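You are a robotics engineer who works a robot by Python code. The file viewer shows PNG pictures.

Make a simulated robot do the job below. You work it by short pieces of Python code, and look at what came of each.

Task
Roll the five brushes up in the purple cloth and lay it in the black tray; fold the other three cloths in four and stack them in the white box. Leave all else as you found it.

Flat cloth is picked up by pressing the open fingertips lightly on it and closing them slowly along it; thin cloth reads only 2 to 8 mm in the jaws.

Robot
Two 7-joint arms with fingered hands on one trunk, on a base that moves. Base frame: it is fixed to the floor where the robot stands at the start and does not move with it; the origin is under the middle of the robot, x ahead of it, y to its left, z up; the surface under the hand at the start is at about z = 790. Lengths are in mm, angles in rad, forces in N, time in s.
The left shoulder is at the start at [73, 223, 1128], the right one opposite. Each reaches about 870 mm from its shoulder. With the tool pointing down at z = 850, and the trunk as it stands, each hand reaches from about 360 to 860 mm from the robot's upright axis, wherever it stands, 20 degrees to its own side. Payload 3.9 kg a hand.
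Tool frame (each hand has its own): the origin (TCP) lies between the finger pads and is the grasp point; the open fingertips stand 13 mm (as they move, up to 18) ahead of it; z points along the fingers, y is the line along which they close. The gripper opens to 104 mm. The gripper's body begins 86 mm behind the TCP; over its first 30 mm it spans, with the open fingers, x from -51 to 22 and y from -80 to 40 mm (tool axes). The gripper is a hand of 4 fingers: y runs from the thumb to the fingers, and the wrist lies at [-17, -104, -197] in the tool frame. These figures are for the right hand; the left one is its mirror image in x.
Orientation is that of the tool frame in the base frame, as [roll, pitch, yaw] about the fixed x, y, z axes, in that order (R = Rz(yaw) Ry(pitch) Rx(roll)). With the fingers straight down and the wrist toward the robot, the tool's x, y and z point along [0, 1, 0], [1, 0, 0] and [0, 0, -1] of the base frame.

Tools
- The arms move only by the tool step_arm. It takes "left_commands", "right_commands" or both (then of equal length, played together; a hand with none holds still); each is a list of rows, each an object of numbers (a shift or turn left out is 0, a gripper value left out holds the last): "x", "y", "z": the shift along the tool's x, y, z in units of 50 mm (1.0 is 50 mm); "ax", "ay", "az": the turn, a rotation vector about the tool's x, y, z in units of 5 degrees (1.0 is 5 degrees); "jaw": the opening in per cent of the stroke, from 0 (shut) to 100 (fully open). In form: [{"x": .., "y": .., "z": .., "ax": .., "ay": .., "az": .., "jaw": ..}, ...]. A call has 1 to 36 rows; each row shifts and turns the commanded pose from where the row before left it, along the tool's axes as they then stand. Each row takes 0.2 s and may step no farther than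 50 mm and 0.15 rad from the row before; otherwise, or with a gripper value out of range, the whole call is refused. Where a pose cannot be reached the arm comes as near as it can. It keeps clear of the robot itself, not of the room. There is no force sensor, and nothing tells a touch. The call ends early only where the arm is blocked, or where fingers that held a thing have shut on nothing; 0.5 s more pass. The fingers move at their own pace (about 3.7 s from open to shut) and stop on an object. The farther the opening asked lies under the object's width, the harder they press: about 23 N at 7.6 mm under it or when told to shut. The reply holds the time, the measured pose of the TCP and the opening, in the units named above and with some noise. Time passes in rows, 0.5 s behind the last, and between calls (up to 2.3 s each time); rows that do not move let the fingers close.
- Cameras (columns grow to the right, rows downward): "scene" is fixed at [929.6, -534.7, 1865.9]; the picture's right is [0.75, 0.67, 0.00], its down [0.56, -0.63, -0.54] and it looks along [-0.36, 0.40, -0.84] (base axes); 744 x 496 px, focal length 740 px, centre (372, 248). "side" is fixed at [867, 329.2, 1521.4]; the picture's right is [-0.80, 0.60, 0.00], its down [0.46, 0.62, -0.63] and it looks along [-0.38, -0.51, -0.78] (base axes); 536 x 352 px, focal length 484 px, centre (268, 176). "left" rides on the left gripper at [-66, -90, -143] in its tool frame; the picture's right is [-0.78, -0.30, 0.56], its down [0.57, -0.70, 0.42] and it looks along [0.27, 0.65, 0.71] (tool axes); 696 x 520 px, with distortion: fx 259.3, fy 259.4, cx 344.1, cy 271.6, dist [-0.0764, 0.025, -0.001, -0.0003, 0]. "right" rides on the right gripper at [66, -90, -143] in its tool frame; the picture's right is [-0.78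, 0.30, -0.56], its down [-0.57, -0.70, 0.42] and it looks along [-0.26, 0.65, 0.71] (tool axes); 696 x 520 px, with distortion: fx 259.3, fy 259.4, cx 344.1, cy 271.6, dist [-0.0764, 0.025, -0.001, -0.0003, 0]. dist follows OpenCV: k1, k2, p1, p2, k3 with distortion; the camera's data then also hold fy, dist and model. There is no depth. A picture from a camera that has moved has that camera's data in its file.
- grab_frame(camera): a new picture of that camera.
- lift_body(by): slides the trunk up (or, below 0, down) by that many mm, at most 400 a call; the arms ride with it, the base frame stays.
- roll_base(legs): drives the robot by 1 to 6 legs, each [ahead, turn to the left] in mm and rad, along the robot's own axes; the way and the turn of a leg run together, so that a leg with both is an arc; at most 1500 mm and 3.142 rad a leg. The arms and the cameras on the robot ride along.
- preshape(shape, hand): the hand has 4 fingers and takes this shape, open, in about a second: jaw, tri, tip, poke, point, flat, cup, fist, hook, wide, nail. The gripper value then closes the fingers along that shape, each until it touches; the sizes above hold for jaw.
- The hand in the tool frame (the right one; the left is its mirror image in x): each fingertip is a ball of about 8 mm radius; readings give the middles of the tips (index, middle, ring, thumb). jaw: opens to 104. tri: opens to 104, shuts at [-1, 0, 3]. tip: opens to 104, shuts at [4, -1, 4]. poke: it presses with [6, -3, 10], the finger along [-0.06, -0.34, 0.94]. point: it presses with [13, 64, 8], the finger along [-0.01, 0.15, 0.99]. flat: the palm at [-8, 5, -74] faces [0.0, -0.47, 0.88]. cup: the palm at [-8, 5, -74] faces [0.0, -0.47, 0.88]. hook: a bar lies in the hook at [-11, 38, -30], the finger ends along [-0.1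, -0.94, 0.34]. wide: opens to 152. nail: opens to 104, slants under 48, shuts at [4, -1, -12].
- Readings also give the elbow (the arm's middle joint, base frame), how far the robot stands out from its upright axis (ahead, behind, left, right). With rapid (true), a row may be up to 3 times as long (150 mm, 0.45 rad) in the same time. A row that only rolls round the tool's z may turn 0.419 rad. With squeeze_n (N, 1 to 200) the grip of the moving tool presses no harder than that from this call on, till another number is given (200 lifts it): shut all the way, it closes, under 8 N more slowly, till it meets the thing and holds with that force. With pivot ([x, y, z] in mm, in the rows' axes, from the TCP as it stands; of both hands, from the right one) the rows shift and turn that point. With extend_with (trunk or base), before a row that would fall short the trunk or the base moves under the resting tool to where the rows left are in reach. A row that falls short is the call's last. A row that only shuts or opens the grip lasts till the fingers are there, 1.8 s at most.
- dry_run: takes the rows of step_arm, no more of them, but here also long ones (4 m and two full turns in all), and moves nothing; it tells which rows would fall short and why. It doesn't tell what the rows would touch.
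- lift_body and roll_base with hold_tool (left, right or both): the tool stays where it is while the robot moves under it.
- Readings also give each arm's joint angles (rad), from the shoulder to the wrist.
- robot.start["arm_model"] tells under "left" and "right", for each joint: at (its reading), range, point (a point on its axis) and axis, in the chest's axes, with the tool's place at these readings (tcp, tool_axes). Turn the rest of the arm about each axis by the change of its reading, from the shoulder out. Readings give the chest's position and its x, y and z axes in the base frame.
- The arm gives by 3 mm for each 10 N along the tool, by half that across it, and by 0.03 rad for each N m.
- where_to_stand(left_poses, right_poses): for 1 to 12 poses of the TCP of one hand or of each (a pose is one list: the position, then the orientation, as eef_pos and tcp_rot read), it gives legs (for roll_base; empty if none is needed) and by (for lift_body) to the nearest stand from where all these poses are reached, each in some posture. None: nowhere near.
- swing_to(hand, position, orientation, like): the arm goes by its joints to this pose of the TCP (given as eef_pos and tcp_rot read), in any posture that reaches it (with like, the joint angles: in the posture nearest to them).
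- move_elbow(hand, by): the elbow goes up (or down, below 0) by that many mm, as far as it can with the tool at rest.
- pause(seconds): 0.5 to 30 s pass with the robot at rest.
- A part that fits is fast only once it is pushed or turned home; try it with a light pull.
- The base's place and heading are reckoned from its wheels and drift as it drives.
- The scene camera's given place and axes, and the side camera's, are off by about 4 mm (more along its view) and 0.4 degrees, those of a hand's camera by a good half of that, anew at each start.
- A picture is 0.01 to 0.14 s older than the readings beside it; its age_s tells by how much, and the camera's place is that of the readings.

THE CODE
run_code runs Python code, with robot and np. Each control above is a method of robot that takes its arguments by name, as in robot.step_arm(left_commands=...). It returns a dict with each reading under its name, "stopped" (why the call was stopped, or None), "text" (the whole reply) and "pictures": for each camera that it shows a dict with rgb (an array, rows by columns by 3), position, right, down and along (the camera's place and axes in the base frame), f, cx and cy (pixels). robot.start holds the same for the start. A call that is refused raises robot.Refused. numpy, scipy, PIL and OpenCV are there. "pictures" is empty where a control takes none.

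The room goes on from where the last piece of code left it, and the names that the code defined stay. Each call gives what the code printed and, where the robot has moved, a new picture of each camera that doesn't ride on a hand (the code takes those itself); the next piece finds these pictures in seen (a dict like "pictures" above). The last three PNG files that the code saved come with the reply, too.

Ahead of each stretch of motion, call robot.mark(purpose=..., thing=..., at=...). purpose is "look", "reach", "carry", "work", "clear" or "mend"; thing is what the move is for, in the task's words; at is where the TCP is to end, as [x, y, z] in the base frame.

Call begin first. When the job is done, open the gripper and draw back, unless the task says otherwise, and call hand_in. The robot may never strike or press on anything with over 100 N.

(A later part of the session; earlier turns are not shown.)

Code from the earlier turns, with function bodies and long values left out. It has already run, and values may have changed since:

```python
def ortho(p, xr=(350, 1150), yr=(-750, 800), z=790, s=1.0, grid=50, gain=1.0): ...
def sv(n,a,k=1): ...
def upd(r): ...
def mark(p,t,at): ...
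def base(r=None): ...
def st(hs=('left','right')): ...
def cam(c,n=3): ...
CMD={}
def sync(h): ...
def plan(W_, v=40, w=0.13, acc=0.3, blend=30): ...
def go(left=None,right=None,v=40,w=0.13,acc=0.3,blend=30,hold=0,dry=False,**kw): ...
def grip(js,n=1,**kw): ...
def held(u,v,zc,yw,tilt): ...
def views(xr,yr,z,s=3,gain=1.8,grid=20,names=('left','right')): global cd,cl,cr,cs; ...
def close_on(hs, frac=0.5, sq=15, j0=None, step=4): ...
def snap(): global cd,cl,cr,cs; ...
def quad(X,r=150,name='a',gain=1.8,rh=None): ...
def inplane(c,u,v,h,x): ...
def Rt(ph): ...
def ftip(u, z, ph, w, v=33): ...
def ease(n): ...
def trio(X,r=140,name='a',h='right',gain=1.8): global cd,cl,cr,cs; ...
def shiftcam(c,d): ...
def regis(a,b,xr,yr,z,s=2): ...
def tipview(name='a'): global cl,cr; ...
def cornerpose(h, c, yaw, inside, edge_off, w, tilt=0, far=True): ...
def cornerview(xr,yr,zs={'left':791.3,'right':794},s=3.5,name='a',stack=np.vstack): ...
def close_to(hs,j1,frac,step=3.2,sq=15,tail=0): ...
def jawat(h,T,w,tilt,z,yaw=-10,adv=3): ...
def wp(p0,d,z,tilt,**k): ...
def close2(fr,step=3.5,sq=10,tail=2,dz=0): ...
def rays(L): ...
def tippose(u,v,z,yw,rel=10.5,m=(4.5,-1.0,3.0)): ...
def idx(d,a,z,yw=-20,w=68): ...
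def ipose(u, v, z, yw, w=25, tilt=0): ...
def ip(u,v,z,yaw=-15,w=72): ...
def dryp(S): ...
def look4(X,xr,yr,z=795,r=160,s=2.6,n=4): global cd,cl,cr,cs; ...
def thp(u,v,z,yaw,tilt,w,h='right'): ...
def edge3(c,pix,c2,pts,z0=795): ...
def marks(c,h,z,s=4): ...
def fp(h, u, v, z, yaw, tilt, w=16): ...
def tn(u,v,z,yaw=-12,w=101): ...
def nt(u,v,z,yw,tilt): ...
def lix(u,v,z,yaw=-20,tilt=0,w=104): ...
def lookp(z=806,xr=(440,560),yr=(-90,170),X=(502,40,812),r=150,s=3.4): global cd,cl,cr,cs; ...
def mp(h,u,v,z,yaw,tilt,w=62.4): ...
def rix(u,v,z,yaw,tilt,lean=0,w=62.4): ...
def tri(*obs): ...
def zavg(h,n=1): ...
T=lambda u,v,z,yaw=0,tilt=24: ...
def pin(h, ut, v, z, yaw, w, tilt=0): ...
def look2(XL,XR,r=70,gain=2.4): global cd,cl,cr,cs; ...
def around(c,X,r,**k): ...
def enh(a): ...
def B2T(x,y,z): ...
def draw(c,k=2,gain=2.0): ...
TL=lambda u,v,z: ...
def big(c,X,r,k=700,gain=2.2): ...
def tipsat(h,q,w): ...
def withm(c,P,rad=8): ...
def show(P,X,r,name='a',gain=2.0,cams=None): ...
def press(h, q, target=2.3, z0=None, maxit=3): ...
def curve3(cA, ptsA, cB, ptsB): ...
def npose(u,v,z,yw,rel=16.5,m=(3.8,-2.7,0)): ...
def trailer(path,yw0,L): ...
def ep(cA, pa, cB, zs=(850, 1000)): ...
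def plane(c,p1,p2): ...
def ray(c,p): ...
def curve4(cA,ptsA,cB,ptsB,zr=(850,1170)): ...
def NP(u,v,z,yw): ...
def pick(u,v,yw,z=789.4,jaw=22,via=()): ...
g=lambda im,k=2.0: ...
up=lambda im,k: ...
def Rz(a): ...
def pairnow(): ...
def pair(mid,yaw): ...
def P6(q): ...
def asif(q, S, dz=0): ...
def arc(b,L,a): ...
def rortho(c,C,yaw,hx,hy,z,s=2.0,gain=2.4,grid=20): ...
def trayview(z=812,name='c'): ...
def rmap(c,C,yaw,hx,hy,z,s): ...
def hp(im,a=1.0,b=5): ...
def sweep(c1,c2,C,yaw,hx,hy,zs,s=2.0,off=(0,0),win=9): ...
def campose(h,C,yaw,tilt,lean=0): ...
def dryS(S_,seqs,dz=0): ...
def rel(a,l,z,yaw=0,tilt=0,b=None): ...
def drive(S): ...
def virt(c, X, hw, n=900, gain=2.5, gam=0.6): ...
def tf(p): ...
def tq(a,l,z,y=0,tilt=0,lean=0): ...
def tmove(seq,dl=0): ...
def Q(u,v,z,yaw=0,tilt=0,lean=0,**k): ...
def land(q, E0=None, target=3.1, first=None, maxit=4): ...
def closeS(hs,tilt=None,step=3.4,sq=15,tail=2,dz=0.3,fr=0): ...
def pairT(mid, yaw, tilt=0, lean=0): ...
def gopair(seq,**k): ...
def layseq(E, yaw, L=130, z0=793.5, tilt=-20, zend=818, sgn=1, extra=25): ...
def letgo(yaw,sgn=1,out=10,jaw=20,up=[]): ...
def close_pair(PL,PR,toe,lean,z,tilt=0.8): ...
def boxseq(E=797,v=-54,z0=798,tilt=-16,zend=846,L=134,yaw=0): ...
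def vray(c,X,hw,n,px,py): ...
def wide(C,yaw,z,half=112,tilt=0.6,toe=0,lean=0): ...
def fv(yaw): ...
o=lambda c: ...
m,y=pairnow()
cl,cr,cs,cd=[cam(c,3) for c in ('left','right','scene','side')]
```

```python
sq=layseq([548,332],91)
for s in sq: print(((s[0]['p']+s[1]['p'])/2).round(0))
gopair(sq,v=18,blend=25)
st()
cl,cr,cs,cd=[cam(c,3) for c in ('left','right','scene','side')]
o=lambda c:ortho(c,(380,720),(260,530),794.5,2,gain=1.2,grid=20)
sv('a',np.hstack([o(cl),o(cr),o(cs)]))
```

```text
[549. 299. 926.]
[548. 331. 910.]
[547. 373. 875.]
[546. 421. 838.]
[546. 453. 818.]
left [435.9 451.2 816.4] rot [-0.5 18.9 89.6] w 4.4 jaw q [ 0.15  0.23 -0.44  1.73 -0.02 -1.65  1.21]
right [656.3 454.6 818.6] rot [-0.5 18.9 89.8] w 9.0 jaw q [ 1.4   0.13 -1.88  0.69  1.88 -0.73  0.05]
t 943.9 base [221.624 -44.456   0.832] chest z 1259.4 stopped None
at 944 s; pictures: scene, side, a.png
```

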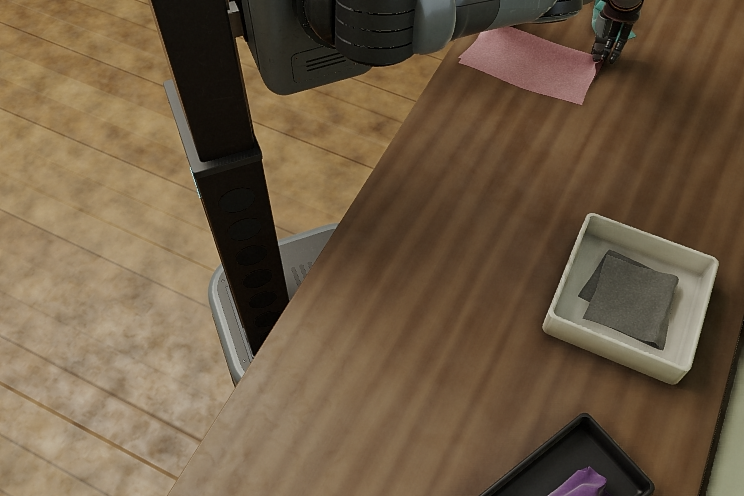

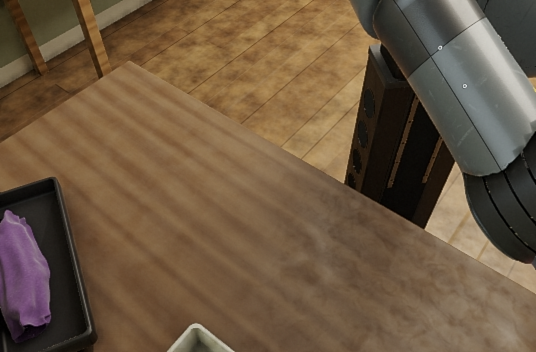

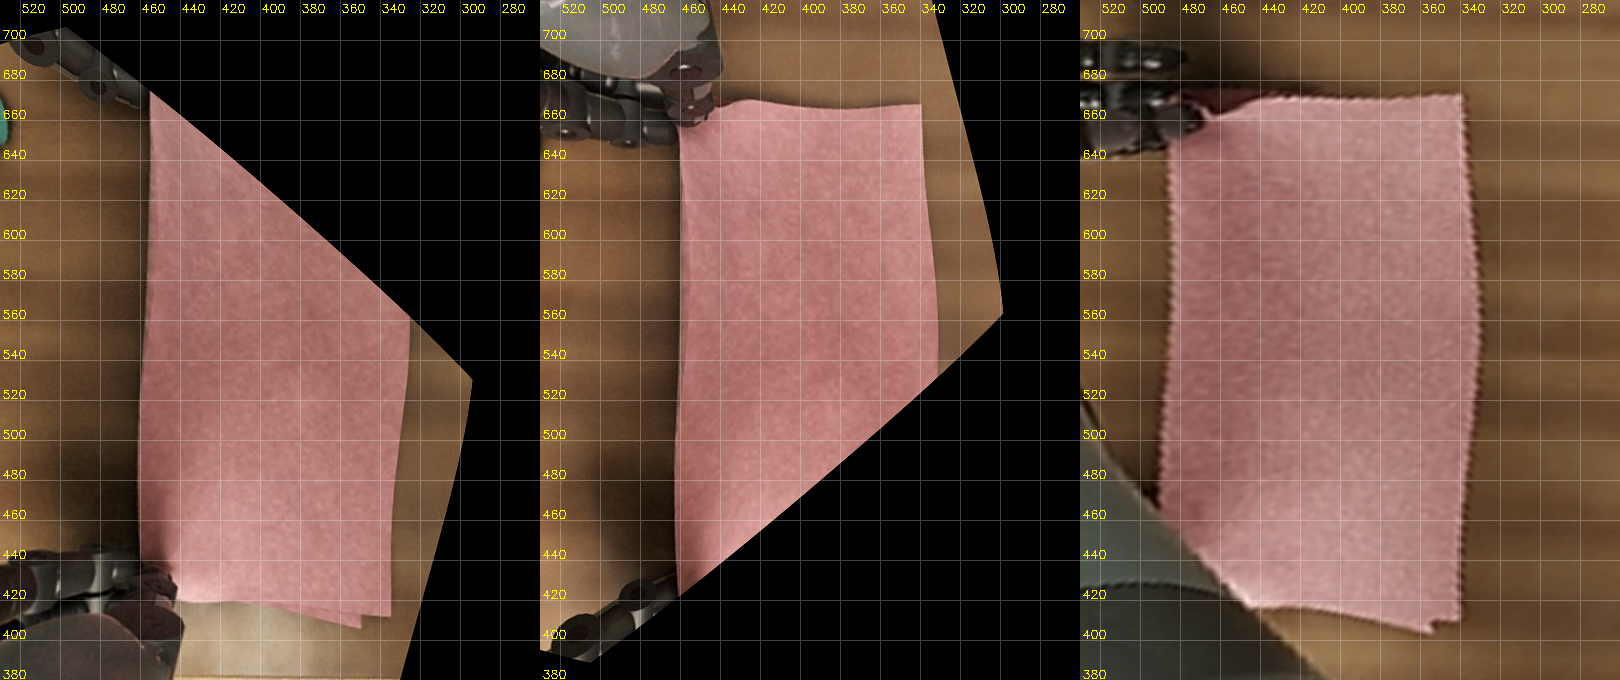

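```python
def camgap(sq,**k):
    s=plan({'left':[q[0] for q in sq],'right':[q[1] for q in sq]},**k)
    return min(np.linalg.norm((a[0]+a[1]@[-66,-90,-143.])-(b[0]+b[1]@[66,-90,-143.])) for a,b in zip(s['left'],s['right']))
def wj(p,j):
    for q in p: q['jaw']=j
    return p
ups=[wj(wide([545,435],62,890,98,-6,4,3),30),wj(wide([543,418],31,892,73,0,9,6),40),wj(wide([541,409],0,878,49,1.6,12,8),45)]
print(camgap(ups))
mark('reach','pink strip, its middle',[541,409,878])
letgo(91,up=ups)
st()
cl,cr,cs,cd=[cam(c,4) for c in ('left','right','scene','side')]
o=lambda c:ortho(c,(380,720),(290,510),795,2.4,gain=1.2,grid=20)
sv('a',np.hstack([o(cl),o(cr),o(cs)]))
```

```text
48.23506415751325
left [541.  458.1 877.9] rot [ -8.   -1.7 -12. ] w 45.5 jaw q [ 0.49  0.55 -0.5   1.58  1.14 -1.19 -0.46]
right [540.6 359.9 877.5] rot [ 7.8 -1.8 12. ] w 45.1 jaw q [ 1.46  0.42 -1.92  1.82  0.77 -1.45  2.65]
t 949.4 base [221.624 -44.456   0.832] chest z 1263.3 stopped None
at 949 s; pictures: scene, side, a.png
```

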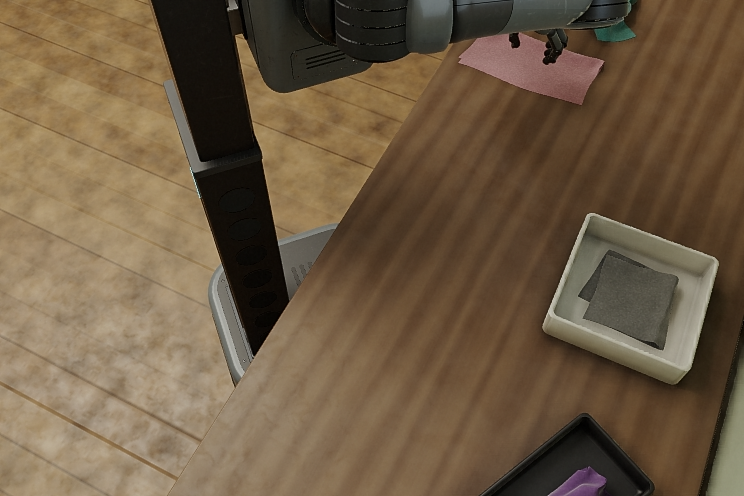

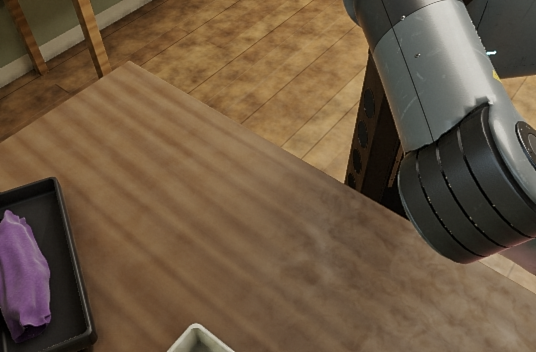

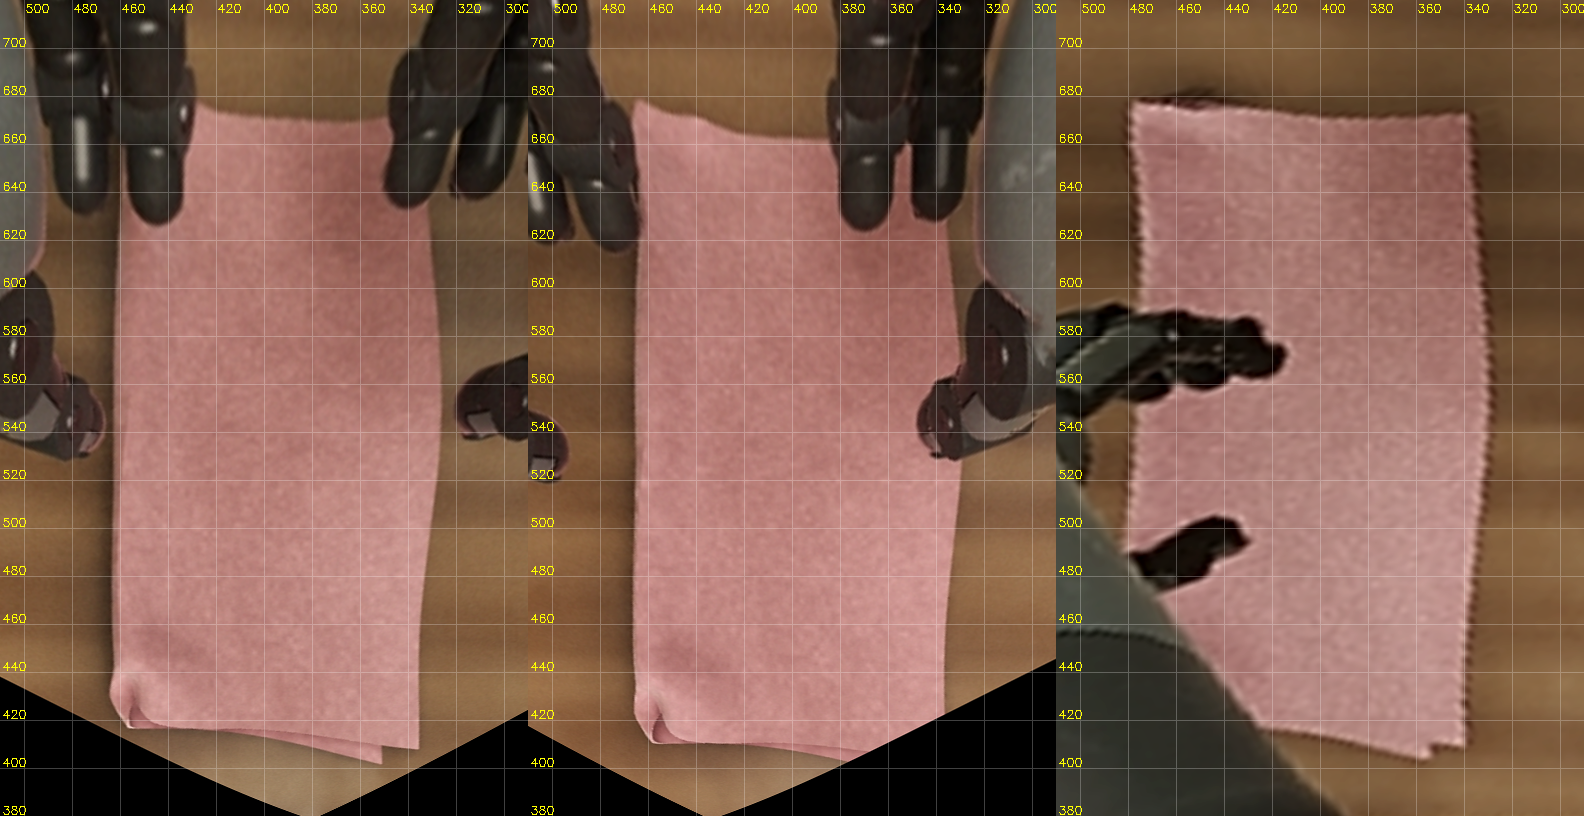

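```python
qL,qR=Q(544,451,804.6,-14,1.9,-10),Q(538,370,806.8,10,1.9,10)
print(camgap([(qL,qR)]))
mark('work','pink strip: pinch its middle for the second fold',[541,410,804])
land({'left':qL,'right':qR},target=3.5)
cl,cr=[cam(c,2) for c in ('left','right')]
o=lambda c:ortho(c,(380,720),(290,510),795,2.4,gain=1.2,grid=20)
sv('b',np.hstack([o(cl),o(cr)]))
closeS(('left','right'),sq=18,dz=0)
st()
cl,cr,cs,cd=[cam(c,3) for c in ('left','right','scene','side')]
sv('a',np.hstack([o(cl),o(cr),o(cs)]))
sv('c',np.hstack([g(cl['rgb'],1.2),g(cr['rgb'],1.2)]))
```

```text
42.26379403890881
{'left': (np.float64(804.6), np.float64(-0.6)), 'right': (np.float64(806.8), np.float64(0.0))}
{'left': (np.float64(802.0), np.float64(1.6)), 'right': (np.float64(804.2), np.float64(2.1))}
{'left': (np.float64(800.1), np.float64(3.4)), 'right': (np.float64(802.8), np.float64(3.1))}
left [544.4 449.9 803.1] rot [ -9.8  -2.3 -14.1] w 12.3 jaw q [ 0.5   0.47 -0.55  1.36  1.19 -1.09 -0.64]
right [538.6 370.7 805.5] rot [10.  -2.3 10. ] w 9.5 jaw q [ 1.34  0.28 -2.    1.59  0.68 -1.36  2.72]
t 956.3 base [221.624 -44.456   0.832] chest z 1260.7 stopped None
at 956 s; pictures: scene, side, b.png, a.png, c.png
```

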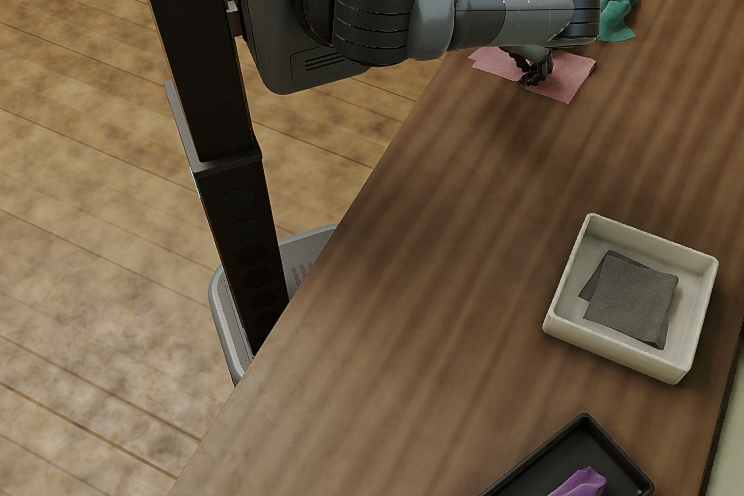

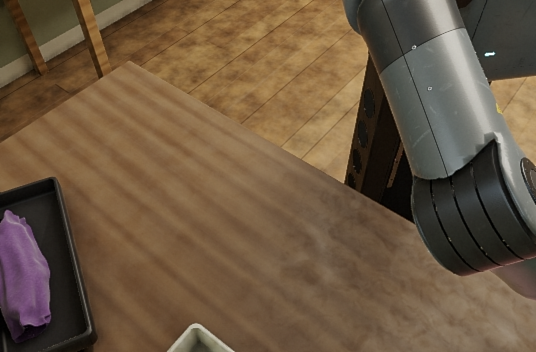

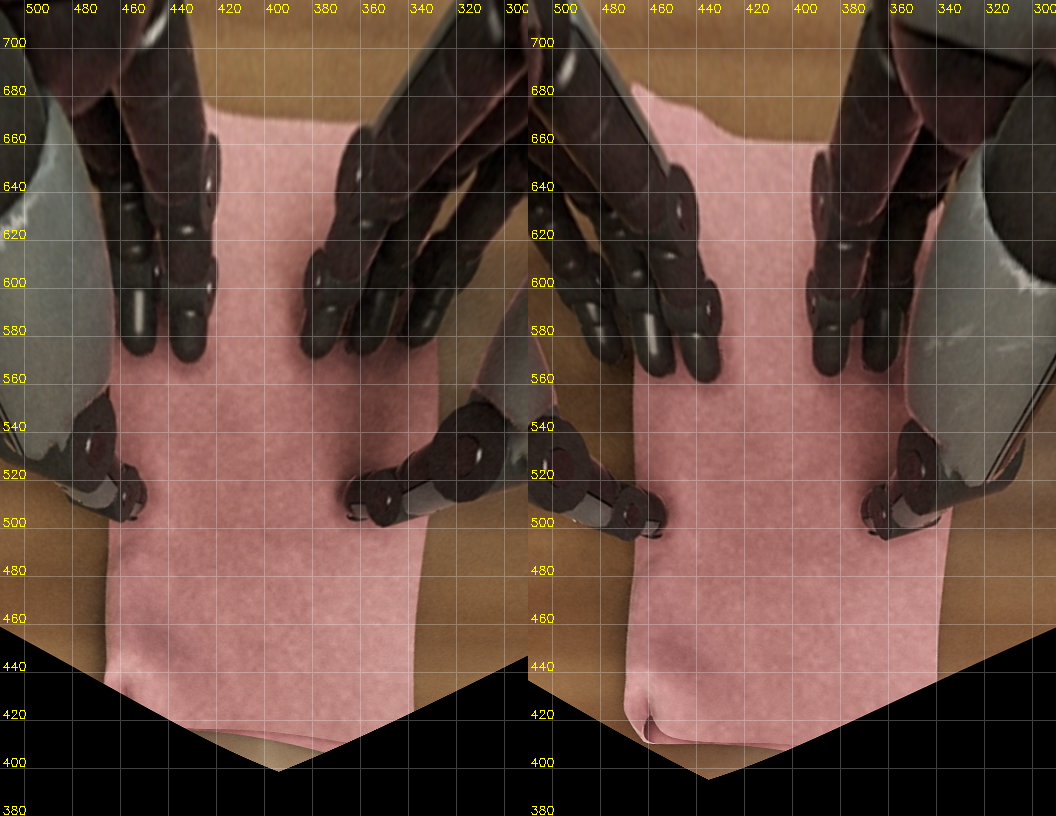

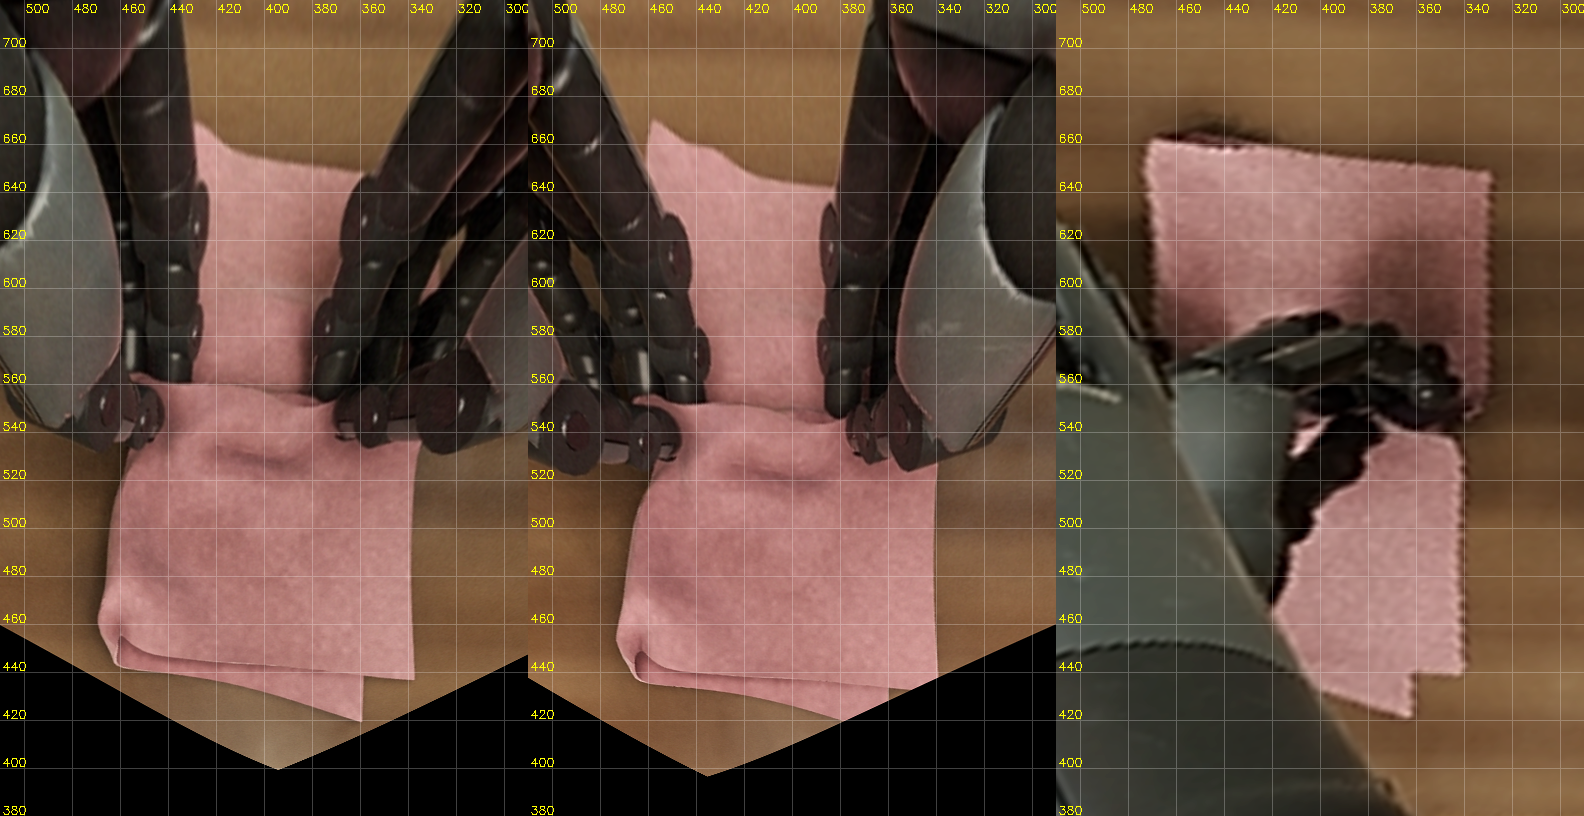

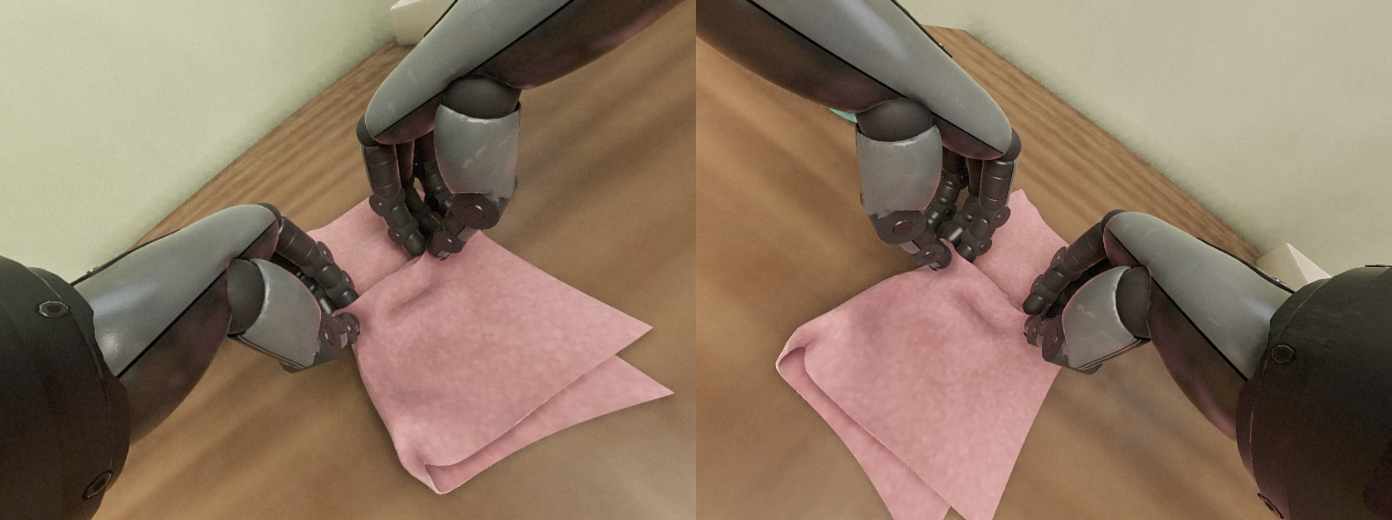

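```python
mark('carry','pink cloth folded in four, to the white box',[790,-50,1000])
m,y=pairnow(); print(m,y)
gopair([pair([541,410.5,880],y),pair([541,408,945],y),pair([560,385,1003],12)],v=20,blend=30)
st()
cl,cr,cs,cd=[cam(c,3) for c in ('left','right','scene','side')]
sv('b',np.hstack([g(cl['rgb'],1.2),g(cr['rgb'],1.2)]))
sv('c',virt(cs,[560,385,930],150,n=900,gain=1.3))
```

```text
[541.   410.5  801.45] -4.23639479905884
left [ 551.2  424.5 1000.6] rot [-9.8 -2.   2. ] w 4.6 jaw q [ 0.52  0.6  -0.45  1.93  0.99 -1.33  0.07]
right [ 567.9  346.1 1003.9] rot [ 9.9 -2.  26.4] w 6.4 jaw q [ 1.63  0.79 -1.82  2.17  0.76 -1.35  2.37]
t 959.4 base [221.624 -44.456   0.832] chest z 1263.9 stopped None
at 960 s; pictures: scene, side, b.png, c.png
```

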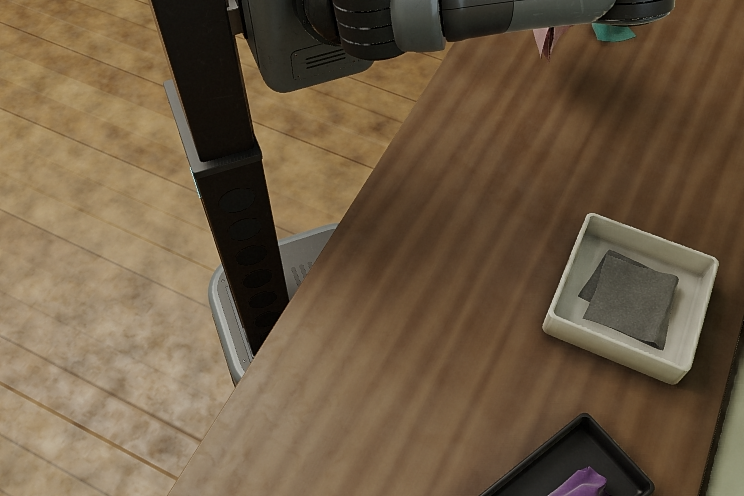

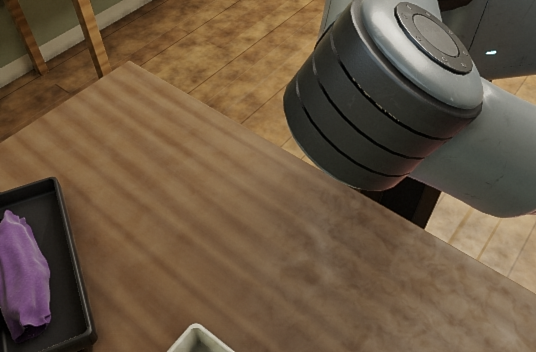

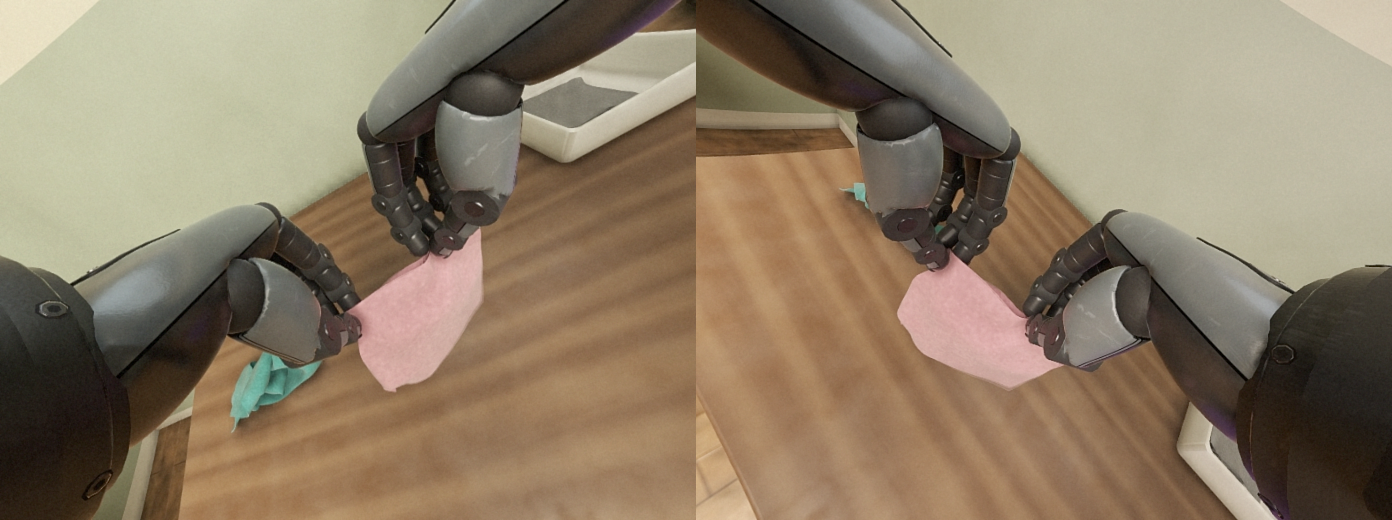

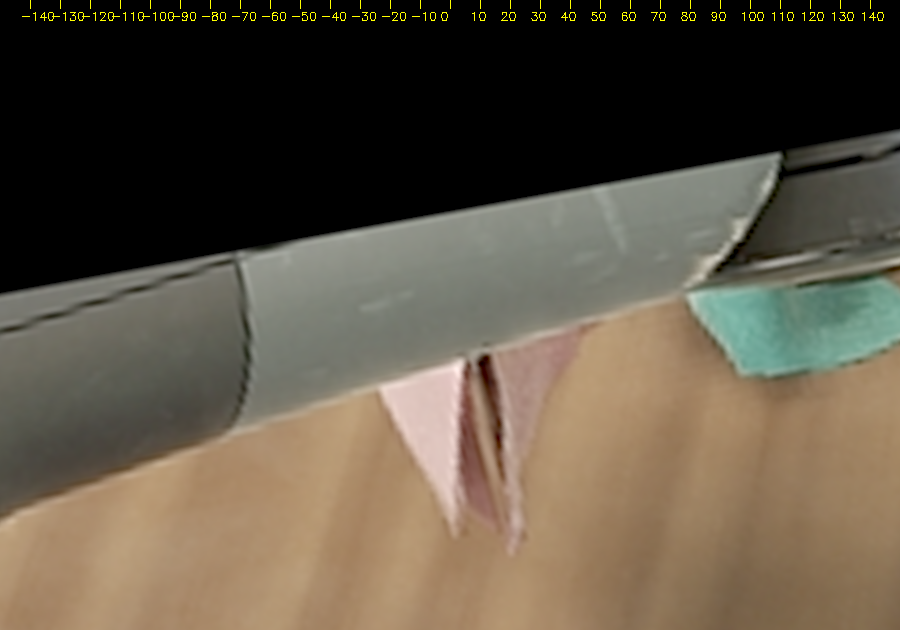

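```python
def boxlay(v=-50,du=0,dz=0):
    return [pairT([u+du,v,z+dz],0,t) for u,z,t in [(790,946,0),(802,928,-1),(836,909,-4),(870,880,-7),(900,838,-10)]]
S=base(); S[2]=np.radians(8)
sq=[pair([792,-50,1000],0)]+boxlay(dz=5)
dryS(S,{'left':[s[0] for s in sq],'right':[s[1] for s in sq]})
r=upd(robot.roll_base(legs=[[0.,float(S[2]-base()[2])]])); print(r['stopped'])
for h in ('left','right'): CMD[h]=sync(h)
print(pairnow())
gopair([pair([800,-50,1000],0)],v=24)
st()
cl,cr,cs,cd=[cam(c) for c in ('left','right','scene','side')]
o=lambda c:ortho(c,(730,1010),(-200,90),854,2.2,gain=1.2,grid=20)
sv('a',np.hstack([o(cl),o(cr)]))
sv('c',virt(cs,[800,-80,920],130,n=900,gain=1.3))
```

```text
every row is in reach
None
(array([ 756.0278729,   74.212599 , 1002.7455248]), np.float64(-27.581381929506676))
left [799.4 -10.6 998.2] rot [ -9.7  -1.9 -10.1] w 3.7 jaw q [ 0.62  0.3  -0.72  1.84  0.36 -1.39  0.77]
right [ 799.9  -90.1 1001.3] rot [10.2 -1.9 14.6] w 6.2 jaw q [ 1.58  1.32 -1.96  2.18  0.62 -0.65  1.7 ]
t 966.1 base [221.384 -48.745   0.143] chest z 1258.8 stopped None
at 967 s; pictures: scene, side, a.png, c.png
```

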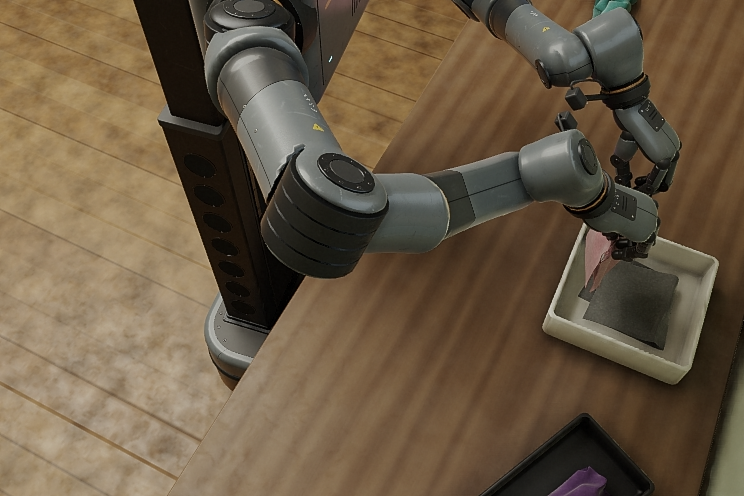

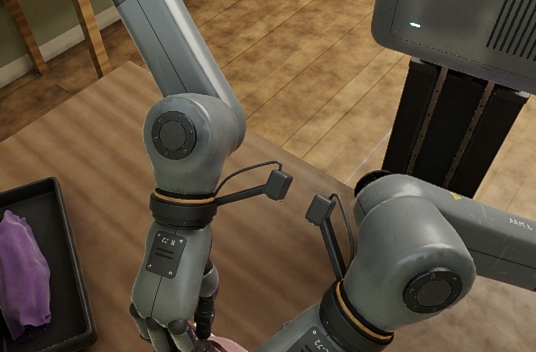

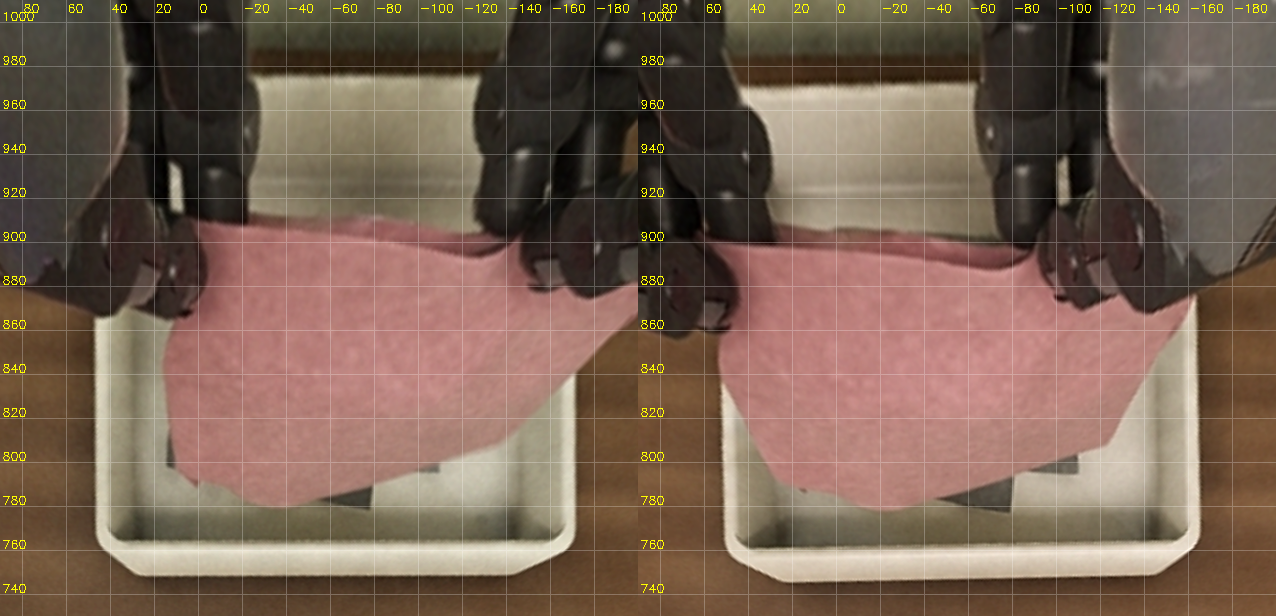

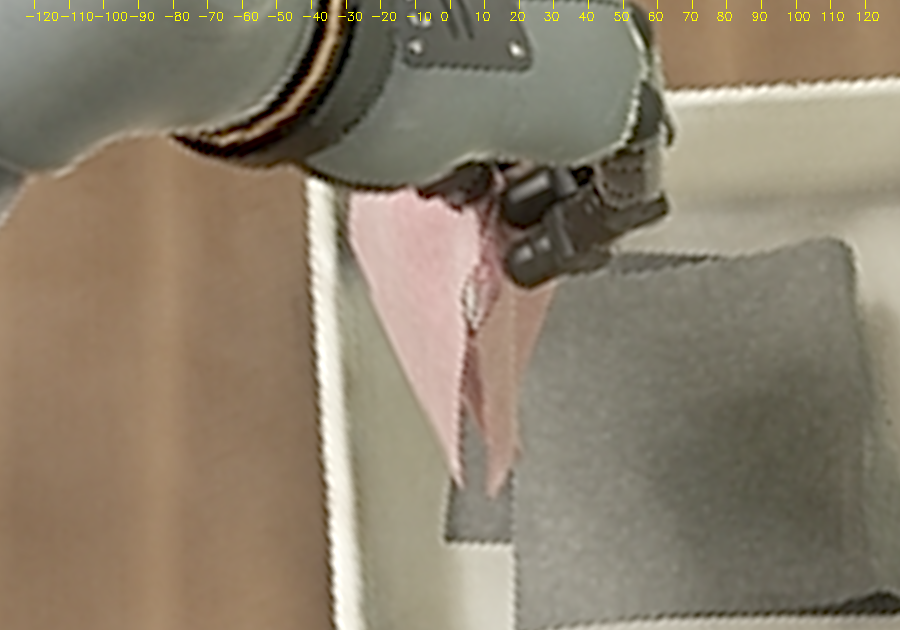

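```python
mark('carry','pink cloth onto the grey one in the white box',[904,-48,844])
sq=[pairT([u,-48,z],0,t) for u,z,t in [(800,950,0),(815,927,-1),(851,908,-4),(883,880,-7),(904,844,-10)]]
for i in range(1,5):
    for q in sq[i]: q['v']=16
gopair(sq,v=22,blend=16)
st()
cl,cr,cs,cd=[cam(c) for c in ('left','right','scene','side')]
o=lambda c:ortho(c,(765,960),(-150,45),804,3.6,gain=1.3,grid=20)
sv('a',np.hstack([o(cl),o(cr)]))
sv('c',virt(cs,[860,-80,815],120,n=900,gain=1.5))
```

```text
left [903.5  -8.6 842.5] rot [-11.8   7.6 -10.1] w 1.1 jaw q [ 0.92  0.1  -0.83  0.88  0.67 -0.93  0.55]
right [904.1 -88.2 845.6] rot [12.6  7.6 14.8] w 5.9 jaw q [ 1.51  0.77 -2.19  1.41  1.13 -0.22  1.44]
t 969.9 base [221.384 -48.745   0.143] chest z 1257.9 stopped None
at 970 s; pictures: scene, side, a.png, c.png
```

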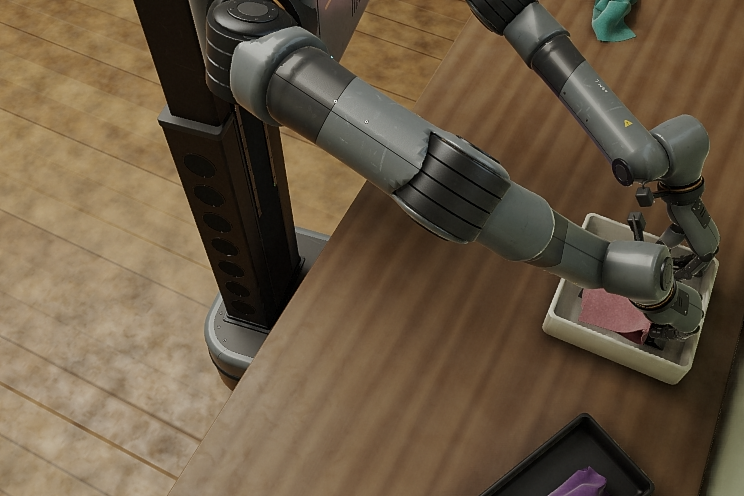

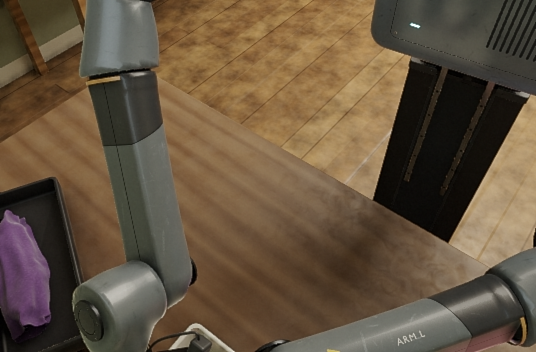

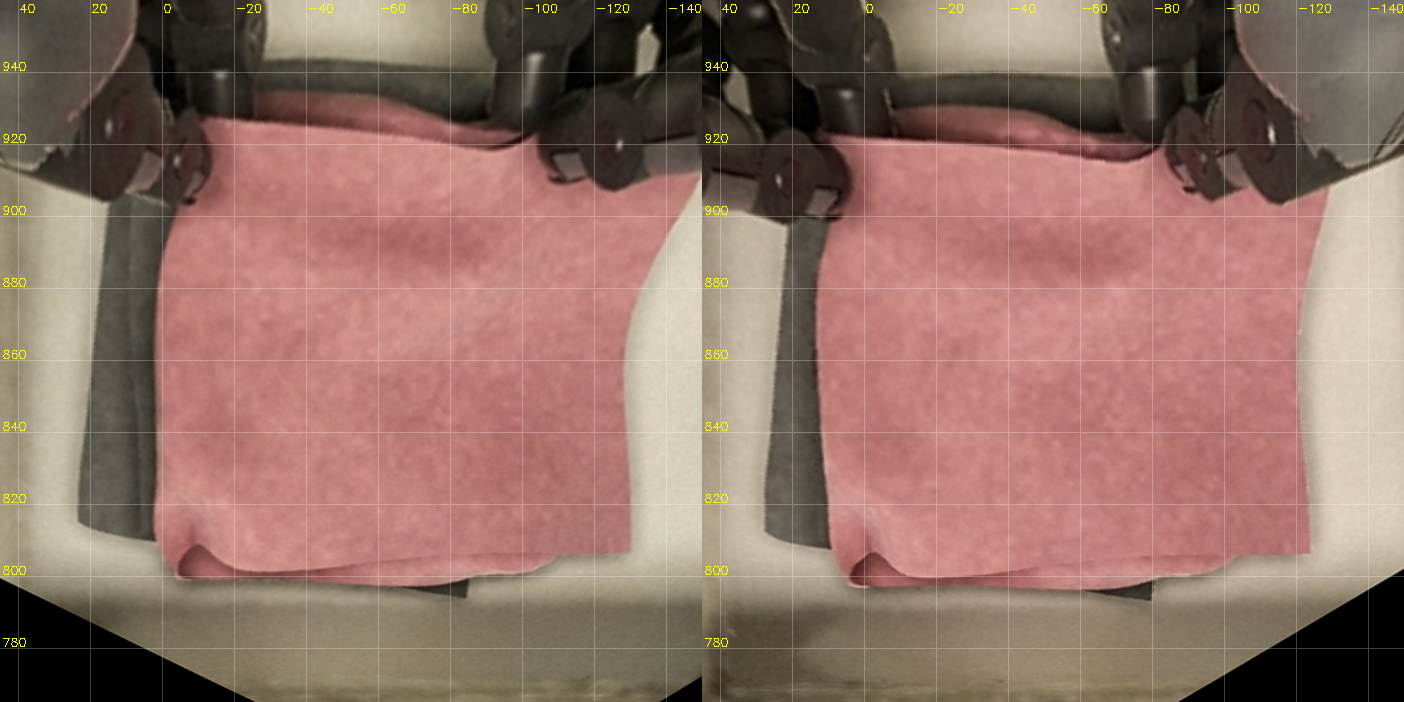

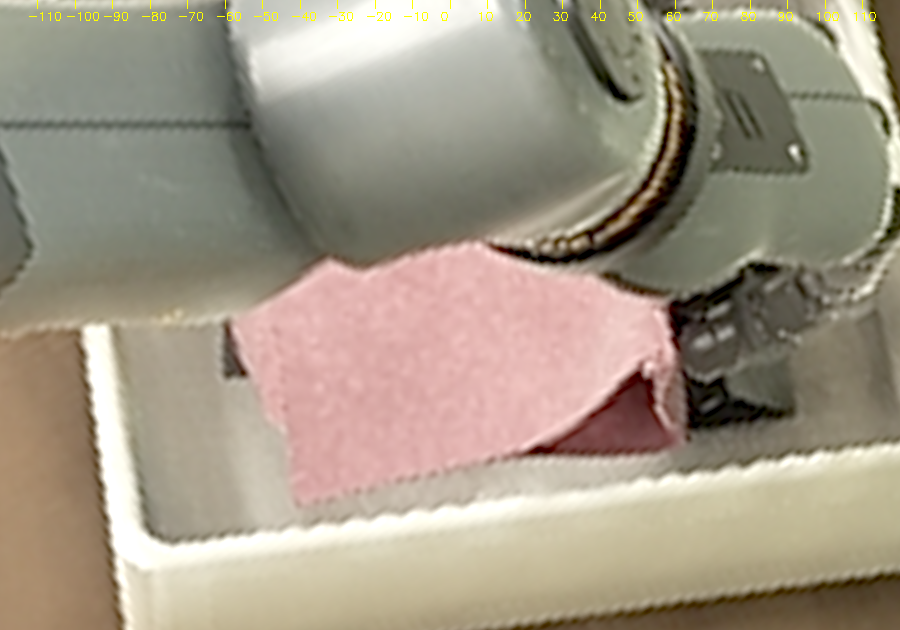

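```python
gopair([pairT([917,-48,847],0,2)],v=10)
cl,cr,cs=[cam(c,2) for c in ('left','right','scene')]
o=lambda c:ortho(c,(765,980),(-150,45),806,3.2,gain=1.3,grid=20)
sv('b',np.hstack([o(cl),o(cr)]))
mark('clear','pink cloth in the white box',[880,-50,950])
letgo(0,out=8,jaw=18,up=[(Q(875,25,950,-8,0,-6),Q(875,-125,950,8,0,6))])
st()
cl,cr,cs,cd=[cam(c) for c in ('left','right','scene','side')]
o=lambda c:ortho(c,(750,990),(-170,60),808,3,gain=1.3,grid=20)
sv('a',np.hstack([o(cl),o(cr)]))
sv('c',virt(cs,[860,-60,815],130,n=900,gain=1.5))
```

```text
left [873.9  25.4 949.3] rot [-5.9  0.1 -8. ] w 20.5 jaw q [ 0.78  0.34 -0.79  1.49  0.47 -1.2   0.73]
right [ 874.9 -125.3  950.1] rot [5.9 0.1 7.9] w 17.8 jaw q [ 1.56  1.15 -2.01  1.87  0.72 -0.61  1.67]
t 974.7 base [221.384 -48.745   0.143] chest z 1258.0 stopped None
at 975 s; pictures: scene, side, b.png, a.png, c.png
```

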